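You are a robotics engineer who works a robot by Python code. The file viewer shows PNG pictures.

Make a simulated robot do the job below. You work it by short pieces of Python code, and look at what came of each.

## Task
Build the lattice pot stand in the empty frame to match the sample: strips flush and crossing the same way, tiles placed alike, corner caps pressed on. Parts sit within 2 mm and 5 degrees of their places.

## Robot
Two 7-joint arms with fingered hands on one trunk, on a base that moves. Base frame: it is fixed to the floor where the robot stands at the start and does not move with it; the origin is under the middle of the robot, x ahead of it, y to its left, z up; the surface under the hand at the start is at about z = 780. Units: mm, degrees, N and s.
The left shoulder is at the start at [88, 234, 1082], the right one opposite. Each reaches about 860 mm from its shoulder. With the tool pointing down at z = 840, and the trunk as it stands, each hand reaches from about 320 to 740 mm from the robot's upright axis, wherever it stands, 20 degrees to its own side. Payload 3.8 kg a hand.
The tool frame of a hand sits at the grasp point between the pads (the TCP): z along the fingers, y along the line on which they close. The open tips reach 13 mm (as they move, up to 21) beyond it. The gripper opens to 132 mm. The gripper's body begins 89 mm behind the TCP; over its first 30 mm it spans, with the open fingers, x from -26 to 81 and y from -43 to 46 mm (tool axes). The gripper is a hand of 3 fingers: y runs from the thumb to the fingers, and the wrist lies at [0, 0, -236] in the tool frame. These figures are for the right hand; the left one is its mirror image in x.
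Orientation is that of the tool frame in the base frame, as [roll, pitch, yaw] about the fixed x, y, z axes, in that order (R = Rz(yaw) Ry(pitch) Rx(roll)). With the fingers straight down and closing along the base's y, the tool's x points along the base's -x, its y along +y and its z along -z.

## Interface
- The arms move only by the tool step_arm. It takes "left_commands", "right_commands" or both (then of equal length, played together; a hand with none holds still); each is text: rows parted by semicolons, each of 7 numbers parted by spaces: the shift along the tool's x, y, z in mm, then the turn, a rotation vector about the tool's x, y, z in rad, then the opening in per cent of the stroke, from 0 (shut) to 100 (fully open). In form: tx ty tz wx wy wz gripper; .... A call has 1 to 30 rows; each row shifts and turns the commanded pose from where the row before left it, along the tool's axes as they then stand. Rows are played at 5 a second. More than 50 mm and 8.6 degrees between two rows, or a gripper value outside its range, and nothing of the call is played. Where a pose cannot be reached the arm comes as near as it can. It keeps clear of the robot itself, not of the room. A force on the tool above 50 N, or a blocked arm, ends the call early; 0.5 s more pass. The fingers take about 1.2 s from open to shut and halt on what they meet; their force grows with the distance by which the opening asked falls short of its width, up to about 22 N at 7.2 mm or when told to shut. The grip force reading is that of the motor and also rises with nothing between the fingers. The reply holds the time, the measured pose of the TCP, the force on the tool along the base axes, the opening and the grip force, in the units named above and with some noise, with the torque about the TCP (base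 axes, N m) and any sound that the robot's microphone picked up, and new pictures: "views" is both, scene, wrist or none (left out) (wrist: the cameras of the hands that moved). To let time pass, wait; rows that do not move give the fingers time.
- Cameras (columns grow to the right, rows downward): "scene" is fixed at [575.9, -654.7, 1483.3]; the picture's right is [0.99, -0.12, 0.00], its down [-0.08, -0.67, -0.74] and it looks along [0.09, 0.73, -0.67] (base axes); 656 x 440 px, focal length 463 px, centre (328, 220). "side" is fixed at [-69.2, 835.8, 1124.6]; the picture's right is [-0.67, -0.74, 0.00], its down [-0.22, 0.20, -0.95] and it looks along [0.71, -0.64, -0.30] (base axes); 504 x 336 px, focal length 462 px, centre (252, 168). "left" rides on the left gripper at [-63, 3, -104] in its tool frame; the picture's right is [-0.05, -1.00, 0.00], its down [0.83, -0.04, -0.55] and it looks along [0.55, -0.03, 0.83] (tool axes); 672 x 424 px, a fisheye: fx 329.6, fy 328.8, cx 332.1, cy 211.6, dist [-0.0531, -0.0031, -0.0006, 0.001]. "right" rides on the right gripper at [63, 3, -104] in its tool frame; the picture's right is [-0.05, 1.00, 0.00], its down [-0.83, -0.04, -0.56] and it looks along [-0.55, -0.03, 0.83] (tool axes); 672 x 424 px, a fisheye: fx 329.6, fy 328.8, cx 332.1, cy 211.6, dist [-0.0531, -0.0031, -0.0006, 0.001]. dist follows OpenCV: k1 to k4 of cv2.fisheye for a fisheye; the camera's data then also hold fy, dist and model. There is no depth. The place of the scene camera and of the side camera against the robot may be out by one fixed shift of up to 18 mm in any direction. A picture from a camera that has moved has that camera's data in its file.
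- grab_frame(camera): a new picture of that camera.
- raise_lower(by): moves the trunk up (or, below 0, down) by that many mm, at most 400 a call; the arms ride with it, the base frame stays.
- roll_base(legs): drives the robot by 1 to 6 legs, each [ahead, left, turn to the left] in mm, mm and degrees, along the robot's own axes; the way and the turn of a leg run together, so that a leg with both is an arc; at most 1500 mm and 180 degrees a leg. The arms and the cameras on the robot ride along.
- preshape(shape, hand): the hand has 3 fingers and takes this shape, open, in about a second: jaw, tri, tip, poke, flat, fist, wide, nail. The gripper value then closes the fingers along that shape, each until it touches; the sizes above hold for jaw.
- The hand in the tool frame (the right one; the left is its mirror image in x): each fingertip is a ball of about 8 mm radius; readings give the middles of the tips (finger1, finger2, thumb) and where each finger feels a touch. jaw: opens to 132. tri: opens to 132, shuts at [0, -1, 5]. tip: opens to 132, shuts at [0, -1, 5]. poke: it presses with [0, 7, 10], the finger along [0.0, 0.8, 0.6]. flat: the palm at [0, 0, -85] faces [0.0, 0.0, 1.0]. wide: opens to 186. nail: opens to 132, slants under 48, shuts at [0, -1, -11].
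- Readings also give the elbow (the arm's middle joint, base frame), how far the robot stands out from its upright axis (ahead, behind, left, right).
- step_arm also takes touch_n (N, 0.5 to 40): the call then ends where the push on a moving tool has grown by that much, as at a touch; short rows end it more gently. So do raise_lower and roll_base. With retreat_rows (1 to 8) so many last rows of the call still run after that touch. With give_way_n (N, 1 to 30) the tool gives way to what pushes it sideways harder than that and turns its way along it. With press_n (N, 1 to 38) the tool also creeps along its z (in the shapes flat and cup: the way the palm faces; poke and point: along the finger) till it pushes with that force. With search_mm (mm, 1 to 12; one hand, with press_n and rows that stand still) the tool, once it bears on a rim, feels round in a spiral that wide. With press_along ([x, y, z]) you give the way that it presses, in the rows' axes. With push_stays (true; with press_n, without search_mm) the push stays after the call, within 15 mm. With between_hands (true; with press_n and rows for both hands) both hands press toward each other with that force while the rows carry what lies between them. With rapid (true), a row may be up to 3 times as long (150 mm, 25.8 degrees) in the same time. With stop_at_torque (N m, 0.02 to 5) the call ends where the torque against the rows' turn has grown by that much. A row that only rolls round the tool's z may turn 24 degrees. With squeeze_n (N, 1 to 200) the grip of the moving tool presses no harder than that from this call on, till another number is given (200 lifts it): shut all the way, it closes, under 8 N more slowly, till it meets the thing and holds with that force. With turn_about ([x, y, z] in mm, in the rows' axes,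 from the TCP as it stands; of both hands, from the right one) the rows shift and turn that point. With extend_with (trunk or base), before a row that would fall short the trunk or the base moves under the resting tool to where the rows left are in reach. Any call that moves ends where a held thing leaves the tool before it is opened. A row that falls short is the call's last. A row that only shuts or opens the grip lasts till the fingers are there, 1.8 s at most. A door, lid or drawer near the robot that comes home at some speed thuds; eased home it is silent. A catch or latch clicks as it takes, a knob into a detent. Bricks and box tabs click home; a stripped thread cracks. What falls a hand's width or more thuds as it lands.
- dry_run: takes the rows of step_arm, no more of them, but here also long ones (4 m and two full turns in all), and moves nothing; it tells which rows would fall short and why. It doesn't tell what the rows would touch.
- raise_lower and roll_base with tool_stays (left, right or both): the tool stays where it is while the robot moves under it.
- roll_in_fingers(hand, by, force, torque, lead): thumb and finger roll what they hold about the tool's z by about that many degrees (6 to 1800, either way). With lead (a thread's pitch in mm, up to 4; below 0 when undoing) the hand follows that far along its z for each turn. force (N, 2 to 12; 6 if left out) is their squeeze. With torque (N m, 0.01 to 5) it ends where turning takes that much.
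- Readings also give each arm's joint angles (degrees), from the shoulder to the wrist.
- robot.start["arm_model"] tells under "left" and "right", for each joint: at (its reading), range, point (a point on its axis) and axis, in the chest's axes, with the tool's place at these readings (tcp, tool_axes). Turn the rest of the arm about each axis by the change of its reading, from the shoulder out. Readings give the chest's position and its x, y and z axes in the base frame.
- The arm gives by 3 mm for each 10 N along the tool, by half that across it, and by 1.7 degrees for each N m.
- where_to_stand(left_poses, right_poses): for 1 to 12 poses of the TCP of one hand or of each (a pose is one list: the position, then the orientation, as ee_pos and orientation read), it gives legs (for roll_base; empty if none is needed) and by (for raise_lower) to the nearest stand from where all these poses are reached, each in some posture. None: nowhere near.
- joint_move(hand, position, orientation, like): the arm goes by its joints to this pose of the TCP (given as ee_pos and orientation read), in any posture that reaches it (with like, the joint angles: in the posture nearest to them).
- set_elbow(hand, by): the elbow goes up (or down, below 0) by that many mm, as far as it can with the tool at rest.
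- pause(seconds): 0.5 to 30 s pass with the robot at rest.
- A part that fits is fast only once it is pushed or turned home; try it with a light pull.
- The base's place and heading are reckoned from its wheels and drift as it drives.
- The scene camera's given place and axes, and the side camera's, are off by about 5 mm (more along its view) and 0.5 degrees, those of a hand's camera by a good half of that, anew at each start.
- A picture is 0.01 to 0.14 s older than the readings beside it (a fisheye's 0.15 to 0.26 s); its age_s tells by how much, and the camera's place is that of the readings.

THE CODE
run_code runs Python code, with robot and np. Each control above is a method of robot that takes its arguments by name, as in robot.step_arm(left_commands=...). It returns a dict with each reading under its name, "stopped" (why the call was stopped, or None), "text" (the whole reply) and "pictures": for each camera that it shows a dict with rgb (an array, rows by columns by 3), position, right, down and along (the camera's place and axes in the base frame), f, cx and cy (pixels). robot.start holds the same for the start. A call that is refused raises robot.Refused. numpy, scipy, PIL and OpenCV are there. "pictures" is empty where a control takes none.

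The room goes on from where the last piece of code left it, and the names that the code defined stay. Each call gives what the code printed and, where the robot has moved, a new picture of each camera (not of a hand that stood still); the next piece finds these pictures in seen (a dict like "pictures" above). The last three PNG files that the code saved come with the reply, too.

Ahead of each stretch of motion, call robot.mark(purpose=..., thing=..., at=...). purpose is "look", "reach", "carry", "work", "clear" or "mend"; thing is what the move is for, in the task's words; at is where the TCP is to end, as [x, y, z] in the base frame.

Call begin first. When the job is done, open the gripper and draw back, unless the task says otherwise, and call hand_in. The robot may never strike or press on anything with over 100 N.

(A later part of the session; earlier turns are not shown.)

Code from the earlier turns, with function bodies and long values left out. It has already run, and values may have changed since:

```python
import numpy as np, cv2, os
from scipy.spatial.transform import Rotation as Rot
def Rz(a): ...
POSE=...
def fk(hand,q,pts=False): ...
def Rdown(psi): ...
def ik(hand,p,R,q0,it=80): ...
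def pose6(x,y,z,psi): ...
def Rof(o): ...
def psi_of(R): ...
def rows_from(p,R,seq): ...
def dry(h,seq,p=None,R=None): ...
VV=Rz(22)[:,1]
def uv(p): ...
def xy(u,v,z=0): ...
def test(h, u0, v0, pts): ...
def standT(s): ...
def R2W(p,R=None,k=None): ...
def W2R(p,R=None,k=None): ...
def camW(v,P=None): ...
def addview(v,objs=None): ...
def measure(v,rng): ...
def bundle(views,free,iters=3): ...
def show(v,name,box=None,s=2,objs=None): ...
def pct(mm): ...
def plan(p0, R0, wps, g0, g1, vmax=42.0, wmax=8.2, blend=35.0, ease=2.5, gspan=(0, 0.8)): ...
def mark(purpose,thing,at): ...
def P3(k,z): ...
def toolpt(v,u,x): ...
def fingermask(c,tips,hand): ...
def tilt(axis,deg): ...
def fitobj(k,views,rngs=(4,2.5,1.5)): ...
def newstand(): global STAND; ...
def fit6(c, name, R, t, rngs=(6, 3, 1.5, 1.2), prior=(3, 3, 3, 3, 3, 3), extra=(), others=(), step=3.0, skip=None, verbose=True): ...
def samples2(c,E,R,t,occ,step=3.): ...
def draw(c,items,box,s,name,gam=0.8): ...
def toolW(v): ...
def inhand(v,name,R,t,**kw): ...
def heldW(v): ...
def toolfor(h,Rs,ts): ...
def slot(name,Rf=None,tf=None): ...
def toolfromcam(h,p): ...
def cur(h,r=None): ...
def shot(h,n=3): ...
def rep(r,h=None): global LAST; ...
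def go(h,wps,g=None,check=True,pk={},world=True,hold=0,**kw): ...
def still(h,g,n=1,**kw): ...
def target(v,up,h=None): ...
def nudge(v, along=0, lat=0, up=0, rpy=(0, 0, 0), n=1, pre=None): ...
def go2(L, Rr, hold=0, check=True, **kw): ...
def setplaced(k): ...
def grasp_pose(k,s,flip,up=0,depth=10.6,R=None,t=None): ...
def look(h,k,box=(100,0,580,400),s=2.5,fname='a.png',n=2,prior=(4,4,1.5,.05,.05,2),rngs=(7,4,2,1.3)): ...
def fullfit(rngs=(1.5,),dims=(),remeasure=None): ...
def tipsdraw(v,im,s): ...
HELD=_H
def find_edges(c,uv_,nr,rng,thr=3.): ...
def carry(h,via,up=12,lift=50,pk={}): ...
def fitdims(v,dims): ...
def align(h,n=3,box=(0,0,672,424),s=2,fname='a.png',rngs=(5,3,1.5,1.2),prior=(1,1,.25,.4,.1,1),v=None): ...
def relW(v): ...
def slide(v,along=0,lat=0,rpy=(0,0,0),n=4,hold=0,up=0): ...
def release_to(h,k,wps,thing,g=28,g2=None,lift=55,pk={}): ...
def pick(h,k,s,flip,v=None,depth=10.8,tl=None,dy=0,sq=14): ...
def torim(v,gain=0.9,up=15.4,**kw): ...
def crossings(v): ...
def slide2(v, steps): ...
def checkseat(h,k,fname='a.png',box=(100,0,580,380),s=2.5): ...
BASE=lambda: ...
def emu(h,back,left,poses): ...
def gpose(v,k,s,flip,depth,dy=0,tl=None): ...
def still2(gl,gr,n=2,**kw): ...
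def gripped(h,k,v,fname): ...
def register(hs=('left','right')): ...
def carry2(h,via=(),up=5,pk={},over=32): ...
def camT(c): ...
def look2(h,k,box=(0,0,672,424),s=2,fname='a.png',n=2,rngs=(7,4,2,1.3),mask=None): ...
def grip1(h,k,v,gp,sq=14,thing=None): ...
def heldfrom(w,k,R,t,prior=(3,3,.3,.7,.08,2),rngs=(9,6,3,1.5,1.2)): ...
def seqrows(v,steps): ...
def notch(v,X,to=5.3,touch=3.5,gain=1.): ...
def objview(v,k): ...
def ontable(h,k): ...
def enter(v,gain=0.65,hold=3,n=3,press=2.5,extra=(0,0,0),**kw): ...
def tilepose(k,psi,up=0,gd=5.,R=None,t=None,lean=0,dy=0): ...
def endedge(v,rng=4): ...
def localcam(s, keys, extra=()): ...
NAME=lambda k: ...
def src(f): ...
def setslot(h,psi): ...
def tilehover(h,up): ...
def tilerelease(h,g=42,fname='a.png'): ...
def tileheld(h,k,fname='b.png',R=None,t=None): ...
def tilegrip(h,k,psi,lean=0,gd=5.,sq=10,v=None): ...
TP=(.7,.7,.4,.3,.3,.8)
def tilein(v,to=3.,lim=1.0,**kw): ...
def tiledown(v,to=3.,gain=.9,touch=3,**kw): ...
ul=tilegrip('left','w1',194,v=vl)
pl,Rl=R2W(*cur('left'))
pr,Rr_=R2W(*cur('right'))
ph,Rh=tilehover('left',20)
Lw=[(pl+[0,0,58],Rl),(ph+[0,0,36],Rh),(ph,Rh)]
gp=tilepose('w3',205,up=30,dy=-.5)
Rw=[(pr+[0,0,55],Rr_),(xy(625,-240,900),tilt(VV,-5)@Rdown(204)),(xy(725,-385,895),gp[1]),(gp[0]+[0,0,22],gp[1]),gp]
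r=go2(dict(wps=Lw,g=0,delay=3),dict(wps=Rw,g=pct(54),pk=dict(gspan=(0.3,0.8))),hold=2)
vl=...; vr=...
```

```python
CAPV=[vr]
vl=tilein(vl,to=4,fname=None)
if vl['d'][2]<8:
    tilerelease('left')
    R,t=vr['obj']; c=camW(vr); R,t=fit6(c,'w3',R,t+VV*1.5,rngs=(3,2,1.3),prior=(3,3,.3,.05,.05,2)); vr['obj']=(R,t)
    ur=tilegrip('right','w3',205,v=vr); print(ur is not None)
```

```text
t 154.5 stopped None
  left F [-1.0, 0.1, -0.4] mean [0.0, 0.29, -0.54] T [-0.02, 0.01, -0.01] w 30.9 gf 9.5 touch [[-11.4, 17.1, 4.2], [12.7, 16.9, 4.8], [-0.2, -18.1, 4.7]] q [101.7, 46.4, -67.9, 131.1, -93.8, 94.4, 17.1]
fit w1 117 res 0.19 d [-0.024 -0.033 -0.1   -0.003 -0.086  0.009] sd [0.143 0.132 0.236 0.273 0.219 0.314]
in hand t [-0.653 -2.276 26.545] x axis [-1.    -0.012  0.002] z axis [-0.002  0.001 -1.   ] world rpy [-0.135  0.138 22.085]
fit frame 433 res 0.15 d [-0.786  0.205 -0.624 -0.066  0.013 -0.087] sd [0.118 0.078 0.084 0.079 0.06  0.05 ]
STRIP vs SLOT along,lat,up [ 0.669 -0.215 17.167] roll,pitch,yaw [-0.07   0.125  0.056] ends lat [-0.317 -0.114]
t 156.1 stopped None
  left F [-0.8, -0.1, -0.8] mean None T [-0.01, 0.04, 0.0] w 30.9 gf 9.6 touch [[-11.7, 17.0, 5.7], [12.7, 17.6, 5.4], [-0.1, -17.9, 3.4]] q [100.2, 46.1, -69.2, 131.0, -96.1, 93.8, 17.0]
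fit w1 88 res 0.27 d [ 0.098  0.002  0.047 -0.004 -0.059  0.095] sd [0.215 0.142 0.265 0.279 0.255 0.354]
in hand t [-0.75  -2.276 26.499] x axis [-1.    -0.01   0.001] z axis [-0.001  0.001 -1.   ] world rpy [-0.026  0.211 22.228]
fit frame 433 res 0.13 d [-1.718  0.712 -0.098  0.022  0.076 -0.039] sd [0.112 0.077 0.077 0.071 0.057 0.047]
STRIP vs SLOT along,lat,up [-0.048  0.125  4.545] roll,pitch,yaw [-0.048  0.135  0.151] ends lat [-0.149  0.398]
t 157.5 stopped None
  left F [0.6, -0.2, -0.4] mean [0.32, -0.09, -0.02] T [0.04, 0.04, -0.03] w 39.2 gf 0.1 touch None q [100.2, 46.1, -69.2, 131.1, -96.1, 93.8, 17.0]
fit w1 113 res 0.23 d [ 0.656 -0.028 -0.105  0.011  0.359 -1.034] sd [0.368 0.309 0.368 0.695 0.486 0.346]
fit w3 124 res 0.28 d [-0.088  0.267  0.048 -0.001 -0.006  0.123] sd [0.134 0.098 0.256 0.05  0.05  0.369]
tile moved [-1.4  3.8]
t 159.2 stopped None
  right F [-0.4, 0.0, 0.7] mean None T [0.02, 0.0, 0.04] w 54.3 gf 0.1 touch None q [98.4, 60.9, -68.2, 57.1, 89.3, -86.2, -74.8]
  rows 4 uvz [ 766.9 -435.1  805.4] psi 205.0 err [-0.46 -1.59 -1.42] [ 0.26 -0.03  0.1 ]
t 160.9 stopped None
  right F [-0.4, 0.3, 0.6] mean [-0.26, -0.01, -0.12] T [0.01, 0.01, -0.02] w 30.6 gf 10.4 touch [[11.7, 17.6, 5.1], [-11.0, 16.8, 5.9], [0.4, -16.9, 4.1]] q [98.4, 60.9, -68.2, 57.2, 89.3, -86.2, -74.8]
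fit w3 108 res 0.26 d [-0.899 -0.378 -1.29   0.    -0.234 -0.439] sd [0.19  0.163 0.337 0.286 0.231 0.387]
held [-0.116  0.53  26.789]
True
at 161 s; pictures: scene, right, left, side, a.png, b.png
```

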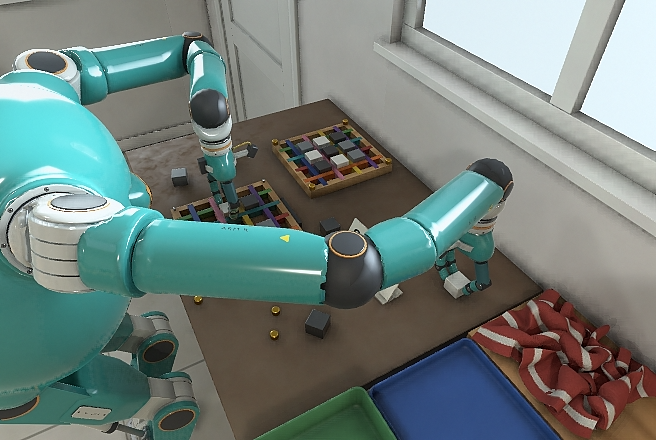

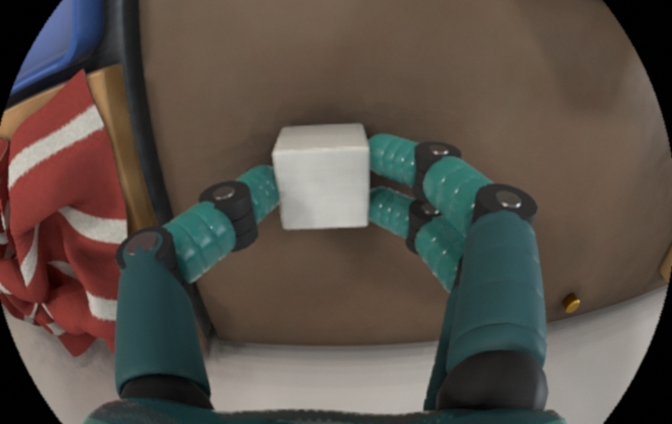

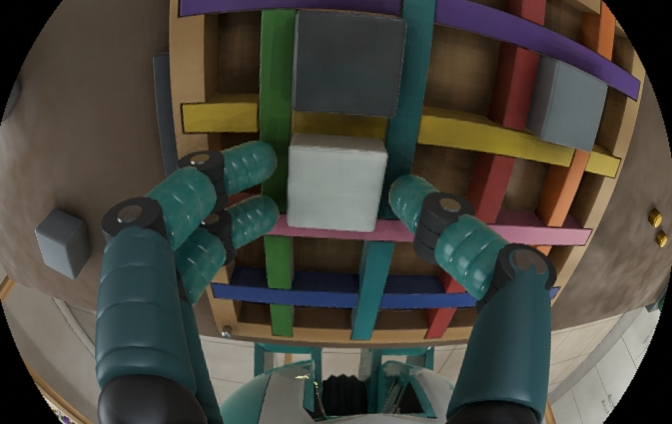

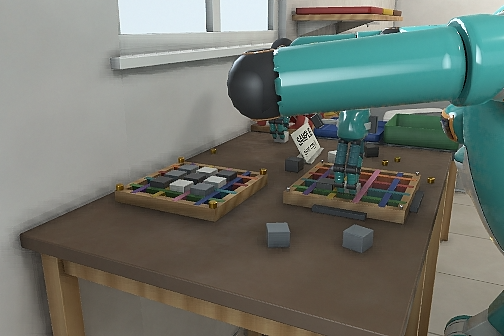

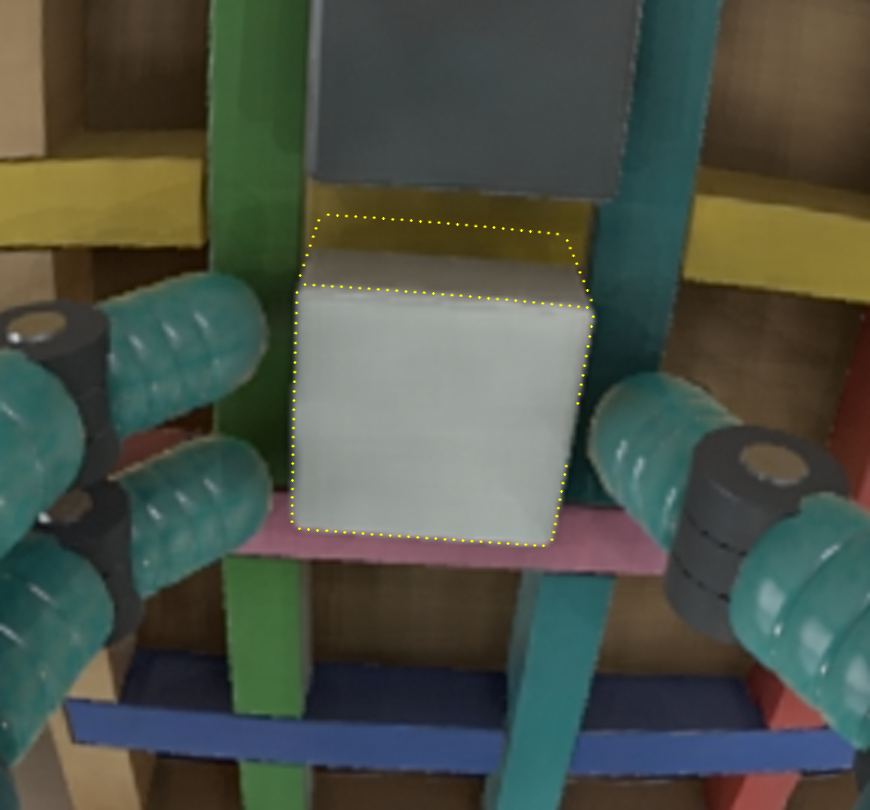

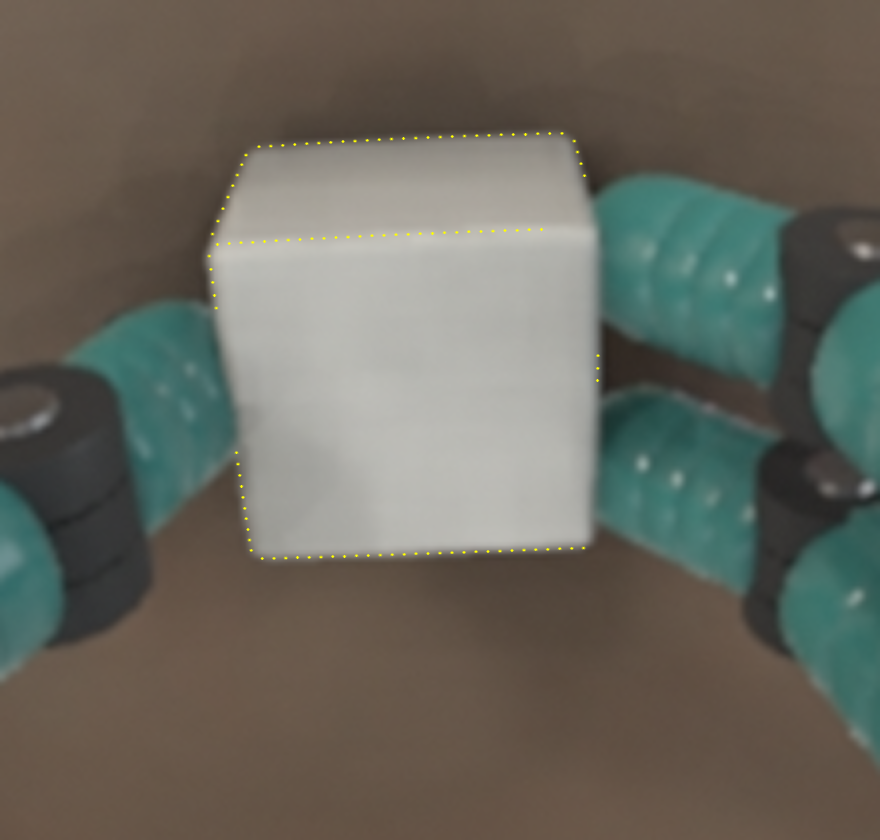

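```python
CAPV.append(shot('right',3))
print(setslot('right',202))
pl,Rl=R2W(*cur('left')); pr,Rr_=R2W(*cur('right'))
ph,Rh=tilehover('right',20)
Rw=[(pr+[0,0,70],Rr_),(xy(738,-407,908),Rr_),(xy(595,-268,908),Rh),(ph+[0,0,36],Rh),(ph,Rh)]
gp=tilepose('g2',232,up=30,dy=1.2)
Lw=[(pl+[0,0,50],Rl),(gp[0]+[0,0,28],gp[1]),gp]
mark('carry','white tile',tilehover('right',4)[0])
r=go2(dict(wps=Lw,g=pct(54),pk=dict(gspan=(0.3,0.8))),dict(wps=Rw,g=0),hold=2)
if r is not None:
    vr=align('right',prior=TP,fname='a.png')
    vl=look2('left','g2',fname='b.png')
    print(vl['obj'][1][:2]-POSE['g2'][:2],psi_of(vl['obj'][0]))
```

```text
(0, -1, 0)
t 164.4 stopped None
  left F [-0.1, 0.7, -0.4] mean [-0.08, -0.09, 0.13] T [-0.01, -0.01, -0.01] w 53.0 gf 0.0 touch None q [86.3, 91.6, -59.5, 131.8, -87.5, 82.8, 2.4]
  right F [0.9, -0.3, -1.3] mean [-0.02, -0.01, -1.2] T [0.0, 0.03, 0.04] w 30.6 gf 10.3 touch [[12.0, 17.5, 4.5], [-11.4, 16.1, 5.1], [0.4, -17.4, 4.4]] q [108.6, 48.6, -73.6, 131.1, 89.6, -88.5, 16.0]
  rows {'left': 9, 'right': 15}
fit w3 103 res 0.26 d [ 0.315 -0.095 -0.072  0.021  0.036  0.063] sd [0.153 0.158 0.261 0.28  0.236 0.354]
in hand t [-0.43   0.432 26.86 ] x axis [-1.    -0.007 -0.001] z axis [ 0.001  0.003 -1.   ] world rpy [-0.294  0.189 22.121]
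fit frame 462 res 0.17 d [ 0.389  1.33   0.617 -0.01  -0.004  0.11 ] sd [0.114 0.081 0.082 0.086 0.066 0.047]
STRIP vs SLOT along,lat,up [ 0.821 -1.144 22.629] roll,pitch,yaw [-0.284  0.193 -0.106] ends lat [-0.952 -1.335]
fit g2 127 res 0.37 d [ 0.11  -0.056  0.045  0.     0.007  0.183] sd [0.137 0.097 0.254 0.05  0.05  0.378]
jit [ 0.405  1.43   1.437  0.123 -0.006  0.008] [0.26]
[0.741 1.622] 51.956259437362846
at 164 s; pictures: scene, right, left, side, a.png, b.png
```

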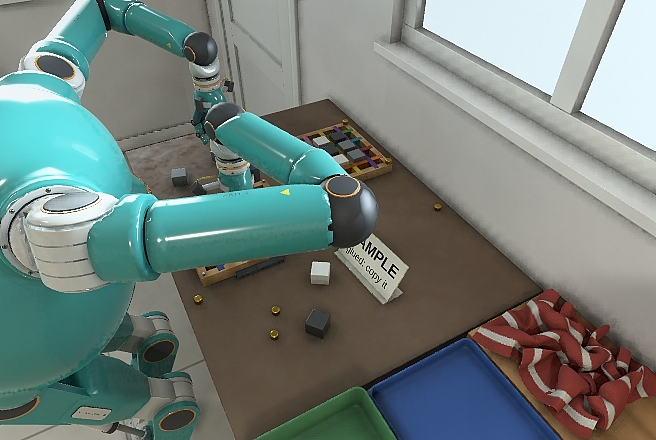

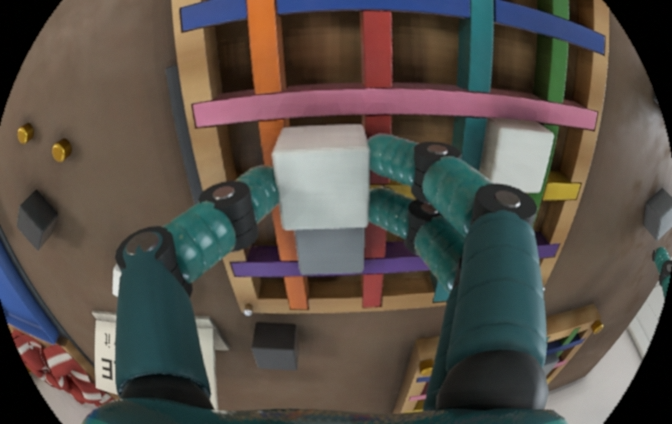

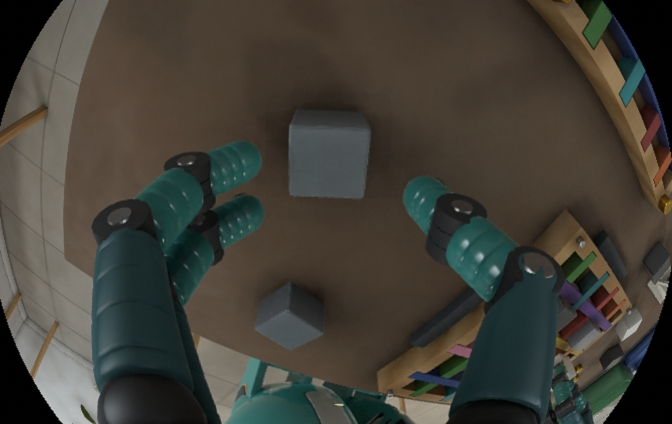

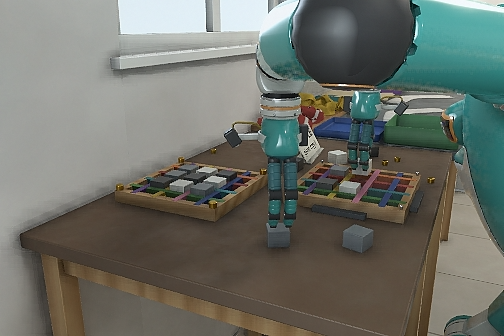

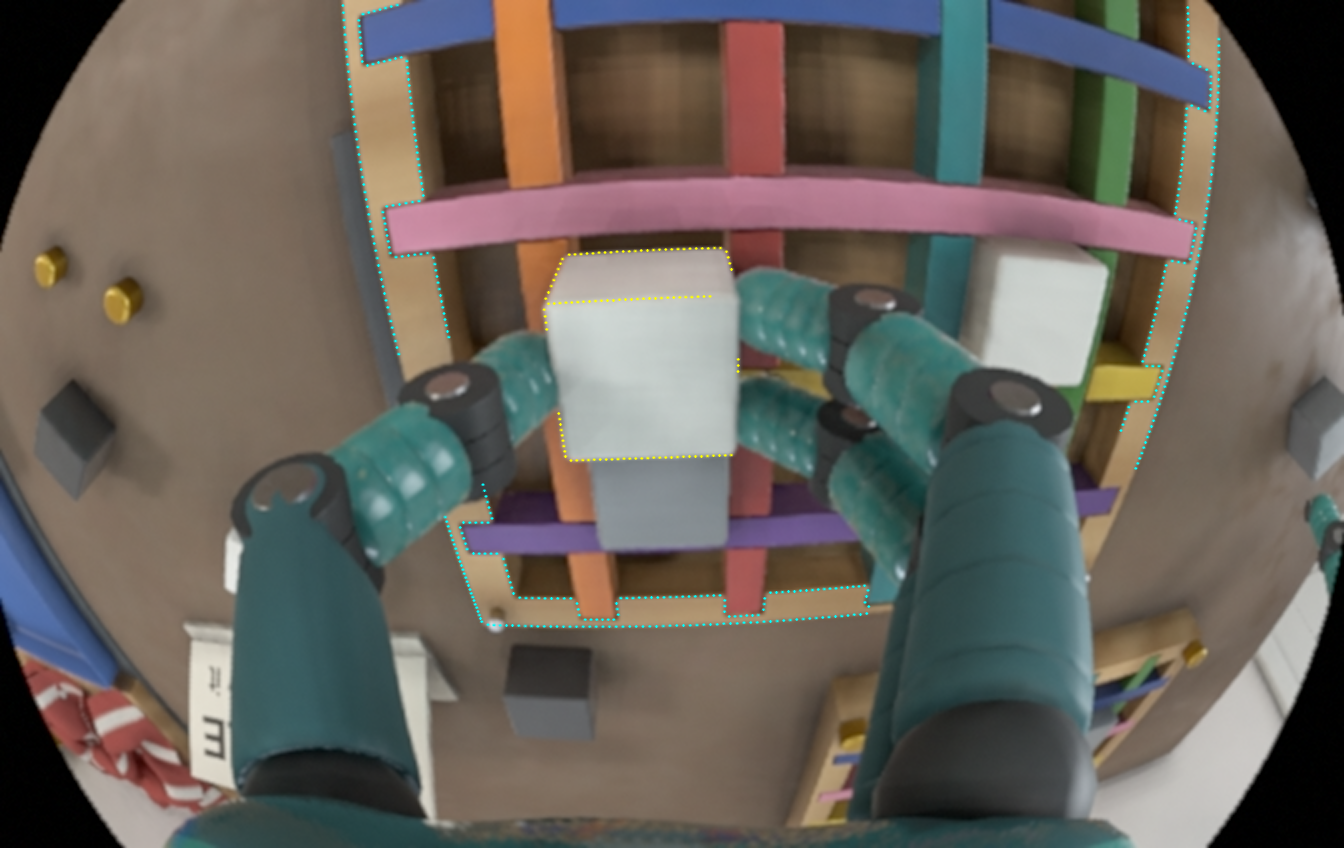

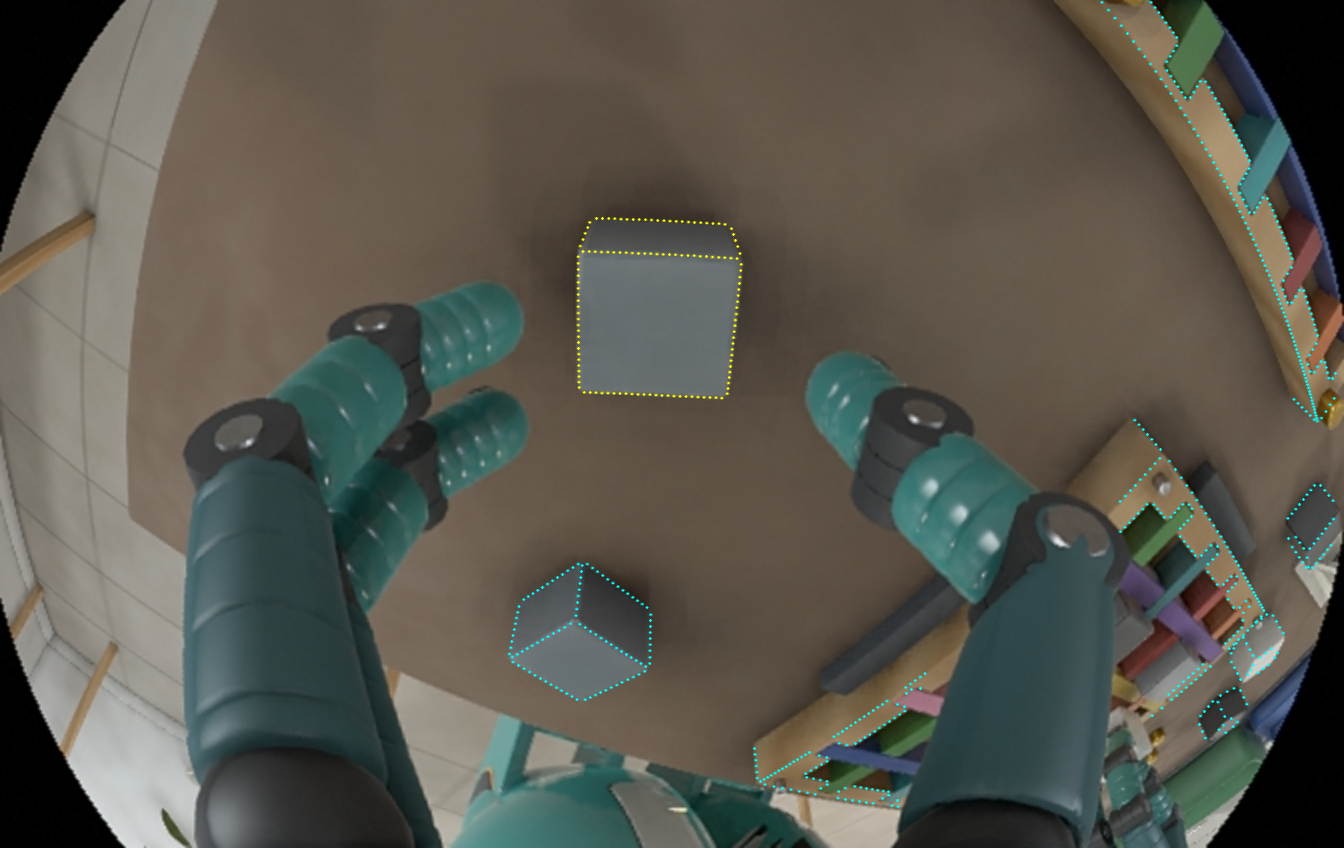

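```python
CAPV.append(vr)
vr=tilein(vr,to=4,lim=1.3,fname=None)
if vr['d'][2]<8:
    tilerelease('right')
    ul=tilegrip('left','g2',232,v=vl); print(ul is not None)
```

```text
t 166.2 stopped None
  right F [0.1, 0.8, 0.4] mean None T [0.0, -0.02, 0.0] w 30.6 gf 9.7 touch [[12.5, 17.9, 5.1], [-11.7, 18.2, 6.0], [0.0, -16.3, 3.9]] q [106.5, 48.0, -75.3, 131.1, 86.3, -87.5, 16.1]
fit w3 78 res 0.31 d [-0.106  0.035  0.246  0.    -0.125 -0.128] sd [0.221 0.167 0.293 0.286 0.261 0.403]
in hand t [-0.324  0.468 26.614] x axis [-1.    -0.009 -0.003] z axis [ 0.003  0.003 -1.   ] world rpy [-0.042  0.089 22.027]
fit frame 472 res 0.14 d [-0.119  1.581  1.302  0.015  0.037  0.032] sd [0.109 0.084 0.074 0.077 0.062 0.047]
STRIP vs SLOT along,lat,up [-0.466 -0.907  3.474] roll,pitch,yaw [-0.057  0.051 -0.122] ends lat [-0.687 -1.128]
t 167.6 stopped None
  right F [-0.1, -1.0, 1.5] mean [-0.05, -0.01, 1.83] T [0.02, 0.03, -0.02] w 42.3 gf 0.0 touch [None, [-14.1, 29.9, 13.2], None] q [106.5, 48.1, -75.3, 131.1, 86.3, -87.5, 16.1]
fit w3 116 res 0.19 d [-0.078 -0.732  0.015  0.13  -0.376  0.024] sd [0.374 0.309 0.385 0.703 0.491 0.367]
tile moved [0.7 1.6]
t 169.3 stopped None
  left F [-0.2, -0.8, -0.2] mean None T [0.04, 0.0, 0.04] w 53.0 gf 0.2 touch None q [82.7, 90.2, -61.3, 131.3, -92.2, 80.0, 3.1]
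  rows 4 uvz [511.3 195.1 806.1] psi 232.2 err [-1.1   0.76 -1.33] [ 0.22 -0.11  0.21]
t 171.1 stopped None
  left F [0.5, -0.4, -0.6] mean [0.14, -0.19, 0.29] T [0.02, 0.0, 0.0] w 30.4 gf 10.0 touch [[-10.9, 18.1, 4.8], [12.9, 18.4, 5.1], [-0.4, -17.6, 4.3]] q [82.7, 90.2, -61.3, 131.4, -92.2, 79.9, 3.1]
fit g2 110 res 0.27 d [-0.188  0.715 -1.464 -0.034  0.158 -0.336] sd [0.178 0.153 0.309 0.283 0.23  0.371]
held [ 0.474 -1.304 26.478]
True
at 171 s; pictures: scene, right, left, side, a.png, b.png
```

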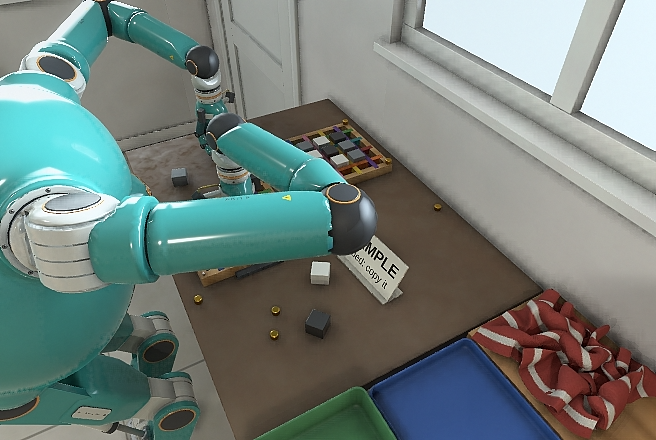

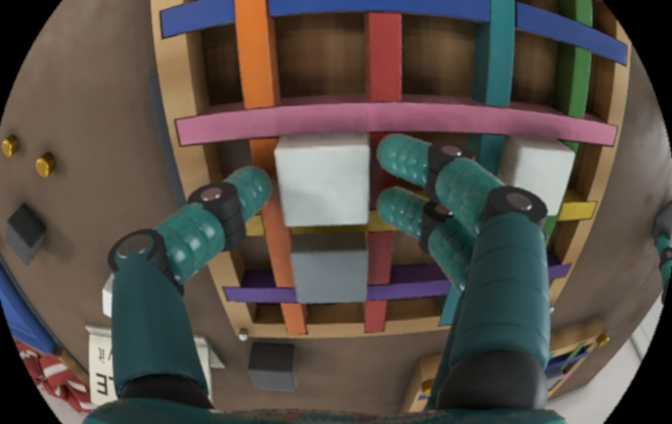

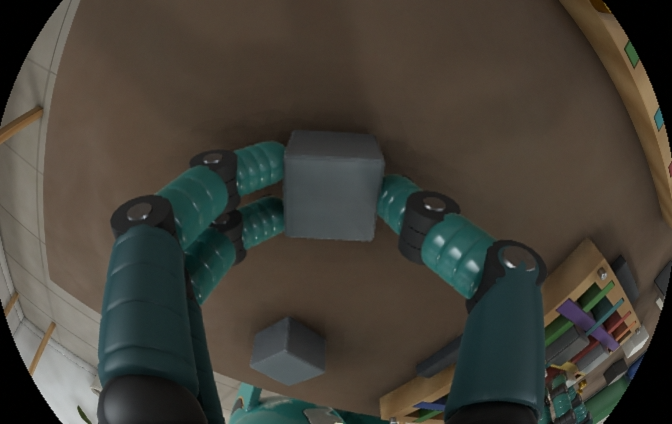

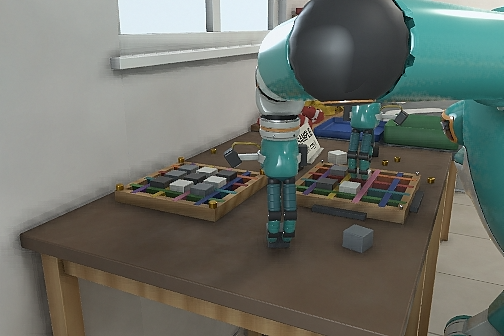

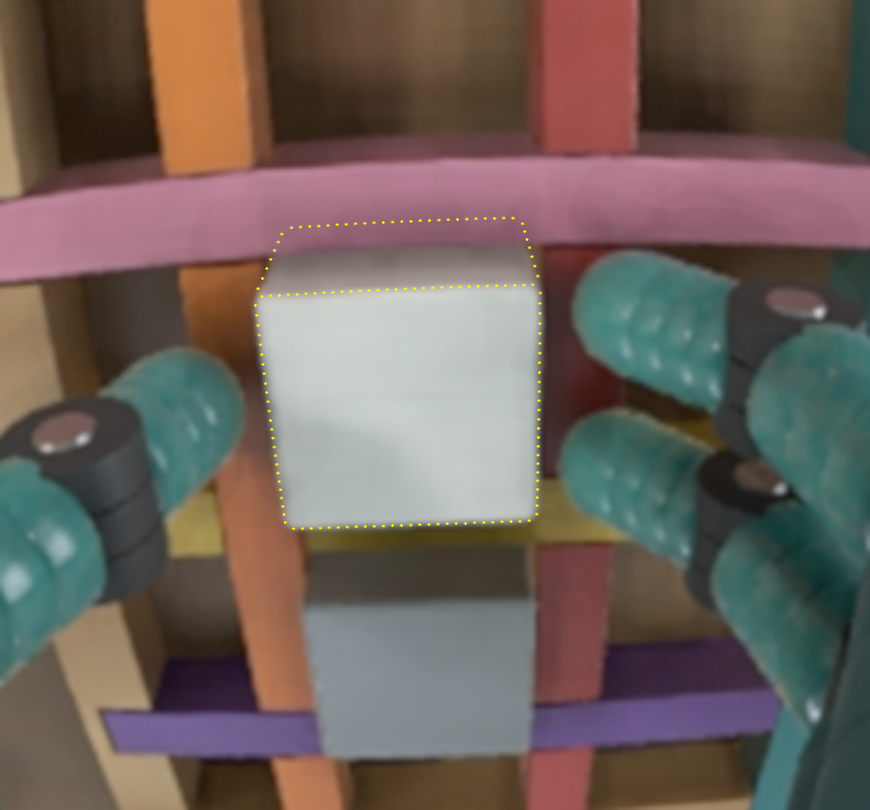

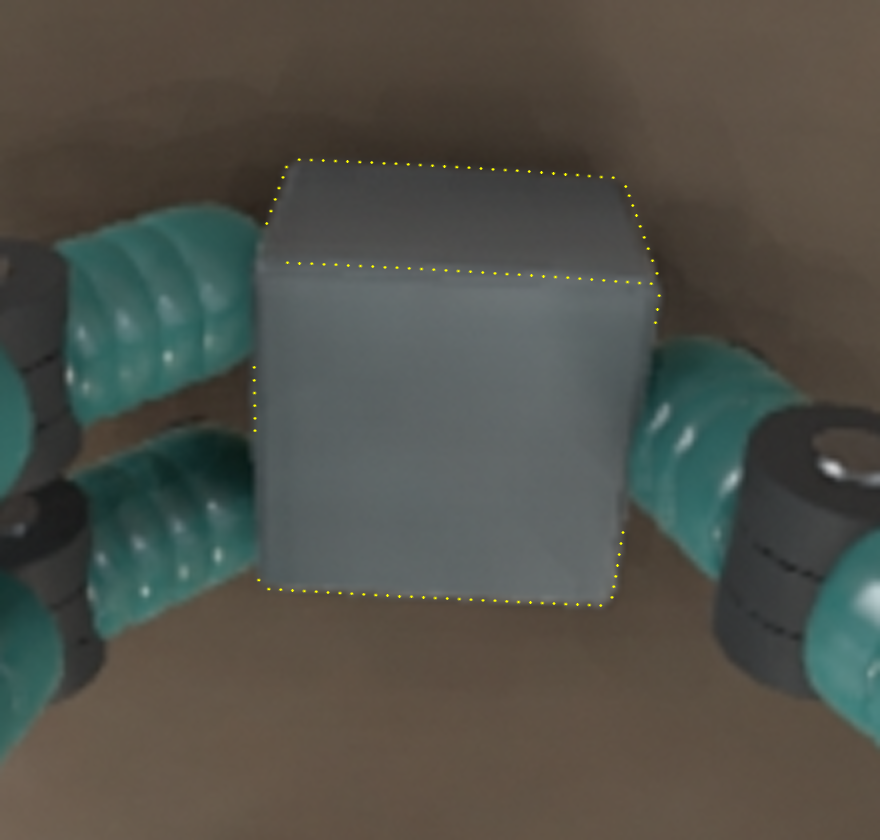

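```python
print(setslot('left',292))
pl,Rl=R2W(*cur('left')); pr,Rr_=R2W(*cur('right'))
ph,Rh=tilehover('left',20)
Lw=[(pl+[0,0,62],Rl),(ph+[0,0,36],Rh),(ph,Rh)]
gp=tilepose('d2',240,up=30,dy=-.5)
Rw=[(pr+[0,0,50],Rr_),(gp[0]+[0,0,28],gp[1]),gp]
mark('carry','grey tile',tilehover('left',4)[0])
r=go2(dict(wps=Lw,g=0,delay=0),dict(wps=Rw,g=pct(54),pk=dict(gspan=(0.3,0.8))),hold=2)
if r is not None:
    vl=align('left',prior=TP,fname='a.png')
    vr=look2('right','d2',fname='b.png')
    print(vr['obj'][1][:2]-POSE['d2'][:2],psi_of(vr['obj'][0]))
```

```text
(1, 0, 90)
t 173.8 stopped None
  left F [-0.5, -0.7, -1.1] mean [0.17, -0.01, -1.44] T [0.01, 0.0, 0.0] w 30.1 gf 10.0 touch [[-10.2, 18.4, 4.9], [11.8, 17.6, 5.3], [1.0, -17.4, 4.2]] q [107.2, 38.9, -70.0, 115.8, -92.6, 93.6, 100.1]
  right F [0.2, -0.4, -0.2] mean [-0.28, -0.24, 0.11] T [0.0, 0.01, -0.01] w 54.1 gf 0.2 touch None q [89.3, 99.3, -66.1, 134.2, 94.0, -77.7, -69.6]
  rows {'left': 11, 'right': 10}
fit g2 117 res 0.28 d [ 0.193 -0.044 -0.059 -0.046  0.323  0.018] sd [0.153 0.148 0.251 0.279 0.206 0.323]
in hand t [ 0.282 -1.349 26.539] x axis [-1.    -0.006  0.015] z axis [-0.015  0.002 -1.   ] world rpy [  0.005   0.582 112.026]
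fit frame 431 res 0.14 d [ 3.09   3.022  0.115 -0.182 -0.24   0.056] sd [0.082 0.12  0.082 0.067 0.085 0.052]
STRIP vs SLOT along,lat,up [-2.976  1.518 21.502] roll,pitch,yaw [ 0.246  0.401 -0.145] ends lat [1.781 1.255]
fit d2 121 res 0.24 d [-0.01   0.089  0.069 -0.002  0.001  0.278] sd [0.093 0.125 0.259 0.05  0.05  0.38 ]
jit [-1.747 -0.01  -1.473 -0.037 -0.068  0.112] [0.32]
[-1.139  1.708] 330.00284278605574
at 174 s; pictures: scene, right, left, side, a.png, b.png
```

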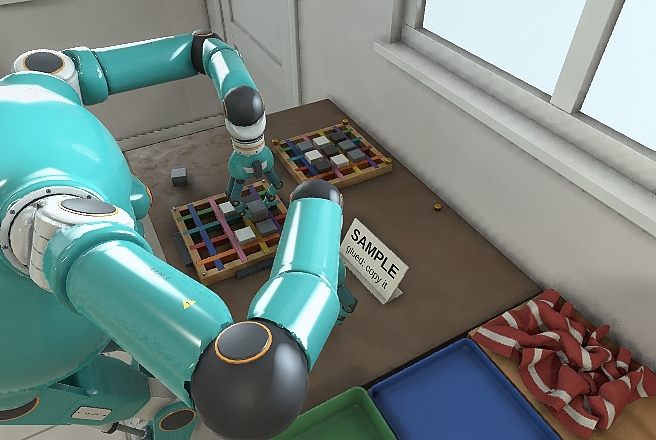

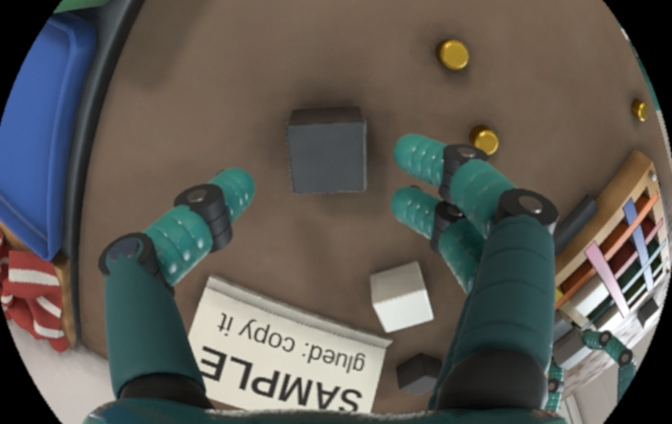

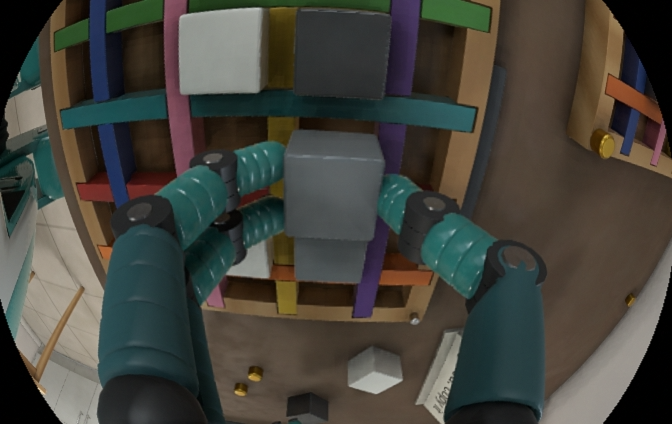

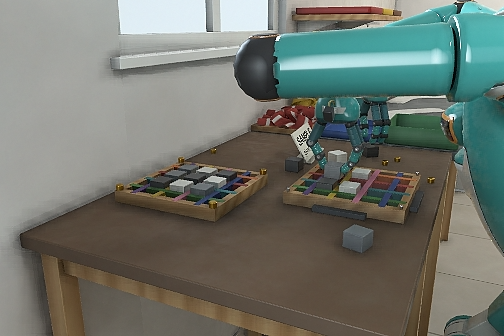

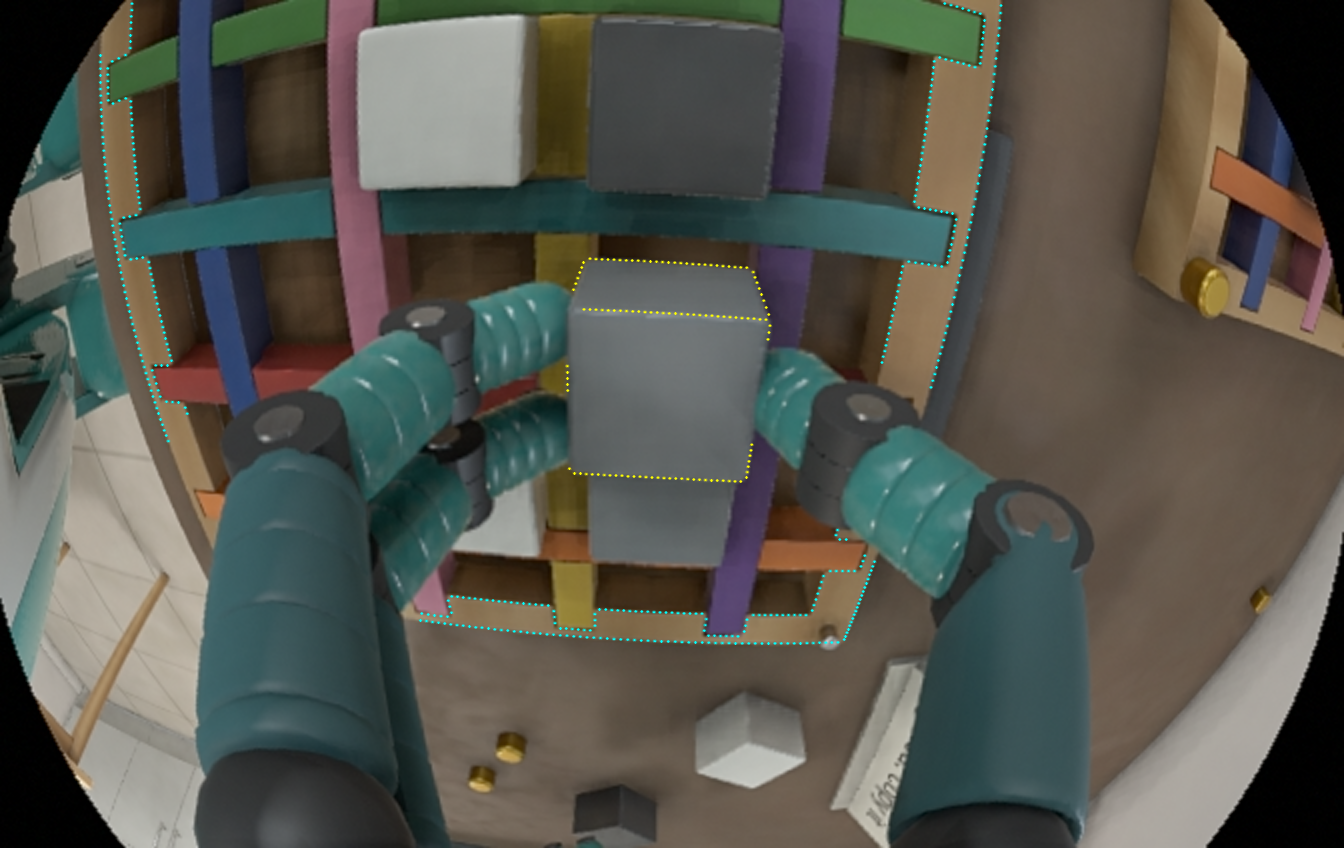

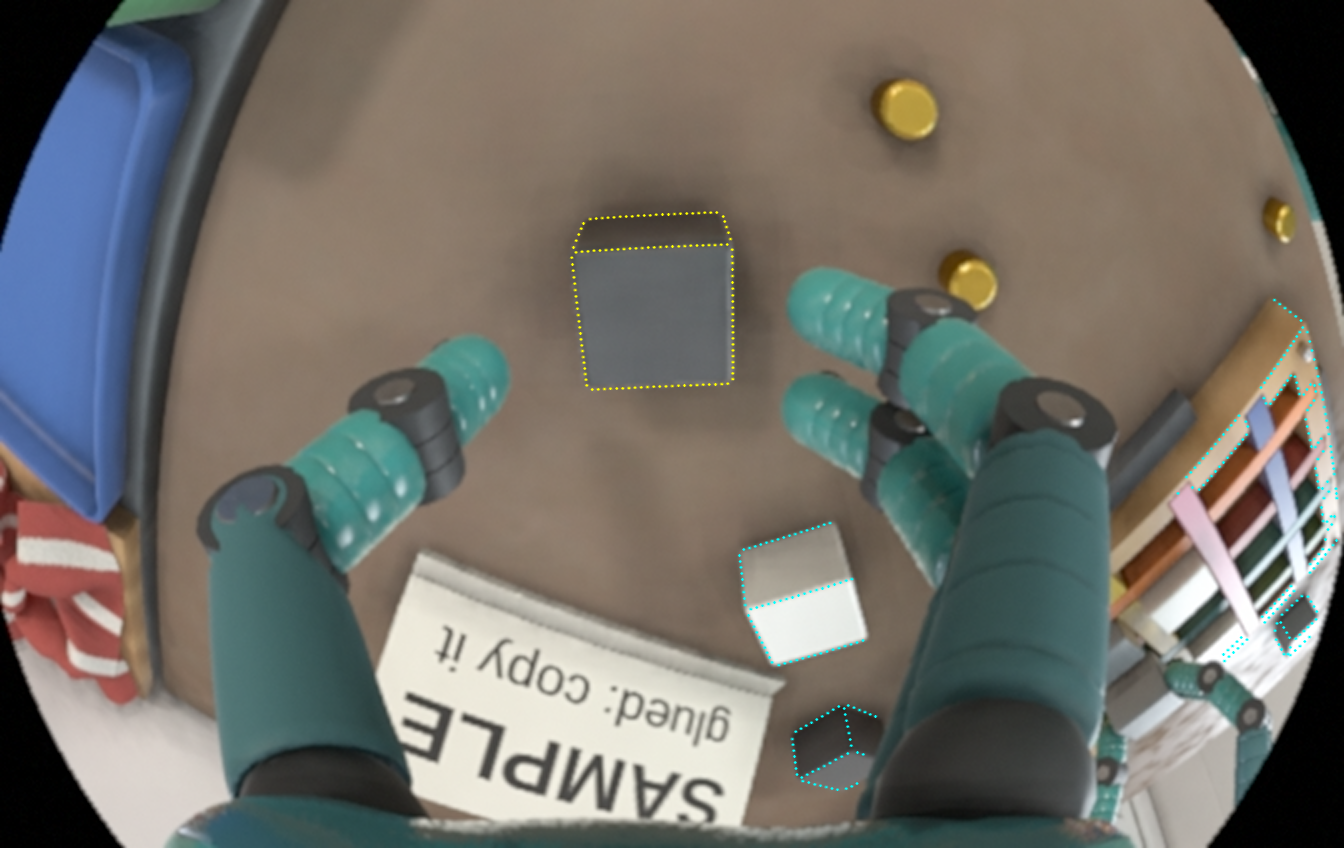

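```python
CAPV+= [vr,vl]
vl=tilein(vl,to=4.5,fname=None)
if vl['d'][2]<8:
    CAPV.append(tilerelease('left'))
    ur=tilegrip('right','d2',240,v=vr); print(ur is not None); CAPV.append(ur)
```

```text
t 174.8 stopped None
  left F [0.6, -0.1, 0.4] mean [0.21, 0.54, -0.65] T [-0.01, 0.02, 0.03] w 30.1 gf 10.1 touch [[-11.1, 17.8, 4.8], [11.6, 17.8, 5.3], [-0.3, -17.0, 3.9]] q [106.6, 39.4, -70.3, 116.0, -93.2, 93.3, 99.7]
fit g2 117 res 0.21 d [-0.079 -0.024 -0.033 -0.051  0.172 -0.041] sd [0.149 0.144 0.248 0.278 0.201 0.315]
in hand t [ 0.361 -1.373 26.571] x axis [-1.    -0.006  0.018] z axis [-0.018  0.003 -1.   ] world rpy [ -0.113   0.836 112.008]
fit frame 463 res 0.16 d [ 1.357  1.593  0.246 -0.087  0.036  0.038] sd [0.079 0.101 0.078 0.064 0.08  0.045]
STRIP vs SLOT along,lat,up [-0.148 -0.61  17.068] roll,pitch,yaw [-0.149  0.749 -0.147] ends lat [-0.343 -0.876]
t 176.4 stopped None
  left F [1.3, 0.1, -0.5] mean None T [-0.01, 0.01, 0.02] w 30.1 gf 10.1 touch [[-10.7, 17.5, 5.1], [11.9, 17.6, 5.3], [-0.3, -16.3, 4.9]] q [105.4, 39.1, -71.3, 116.1, -94.9, 92.4, 99.7]
fit g2 86 res 0.22 d [ 0.031 -0.007  0.09  -0.003  0.069  0.072] sd [0.222 0.159 0.279 0.285 0.253 0.344]
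in hand t [ 0.329 -1.38  26.481] x axis [-1.    -0.005  0.019] z axis [-0.02   0.003 -1.   ] world rpy [ -0.053   0.753 112.036]
fit frame 389 res 0.13 d [ 1.95   3.128 -1.089 -0.009  0.078  0.004] sd [0.089 0.13  0.078 0.07  0.08  0.055]
STRIP vs SLOT along,lat,up [0.066 0.715 5.455] roll,pitch,yaw [-0.131  0.743 -0.085] ends lat [0.869 0.561]
t 177.8 stopped None
  left F [-0.6, -0.5, 0.1] mean [-0.08, 0.08, -0.25] T [0.0, 0.01, 0.01] w 39.3 gf 0.1 touch None q [105.4, 39.1, -71.3, 116.1, -94.9, 92.5, 99.7]
fit g2 117 res 0.20 d [ 0.426  0.641 -0.107 -0.153  0.756 -0.108] sd [0.372 0.311 0.371 0.708 0.479 0.359]
tile moved [-1.1  1.7]
t 179.3 stopped None
  right F [0.2, 0.3, -0.3] mean None T [0.0, -0.06, 0.01] w 54.1 gf 0.0 touch None q [87.3, 97.4, -70.6, 134.0, 88.6, -73.6, -68.2]
  rows 3 uvz [ 494.3 -387.9  808. ] psi 239.8 err [1.03 0.24 2.27] [ 0.15 -0.22 -0.21]
t 181.0 stopped None
  right F [-0.8, -0.7, 1.1] mean [-0.05, -0.05, -0.08] T [0.07, -0.01, -0.04] w 30.6 gf 10.1 touch [[11.0, 17.6, 4.7], [-10.9, 17.7, 5.8], [0.2, -16.7, 4.0]] q [87.4, 97.4, -70.6, 134.1, 88.6, -73.6, -68.3]
fit d2 104 res 0.26 d [ 0.084  1.148  1.638  0.052 -0.004 -0.163] sd [0.174 0.199 0.395 0.215 0.29  0.385]
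held [-0.28   0.958 27.628]
True
at 181 s; pictures: scene, right, left, side, a.png, b.png
```

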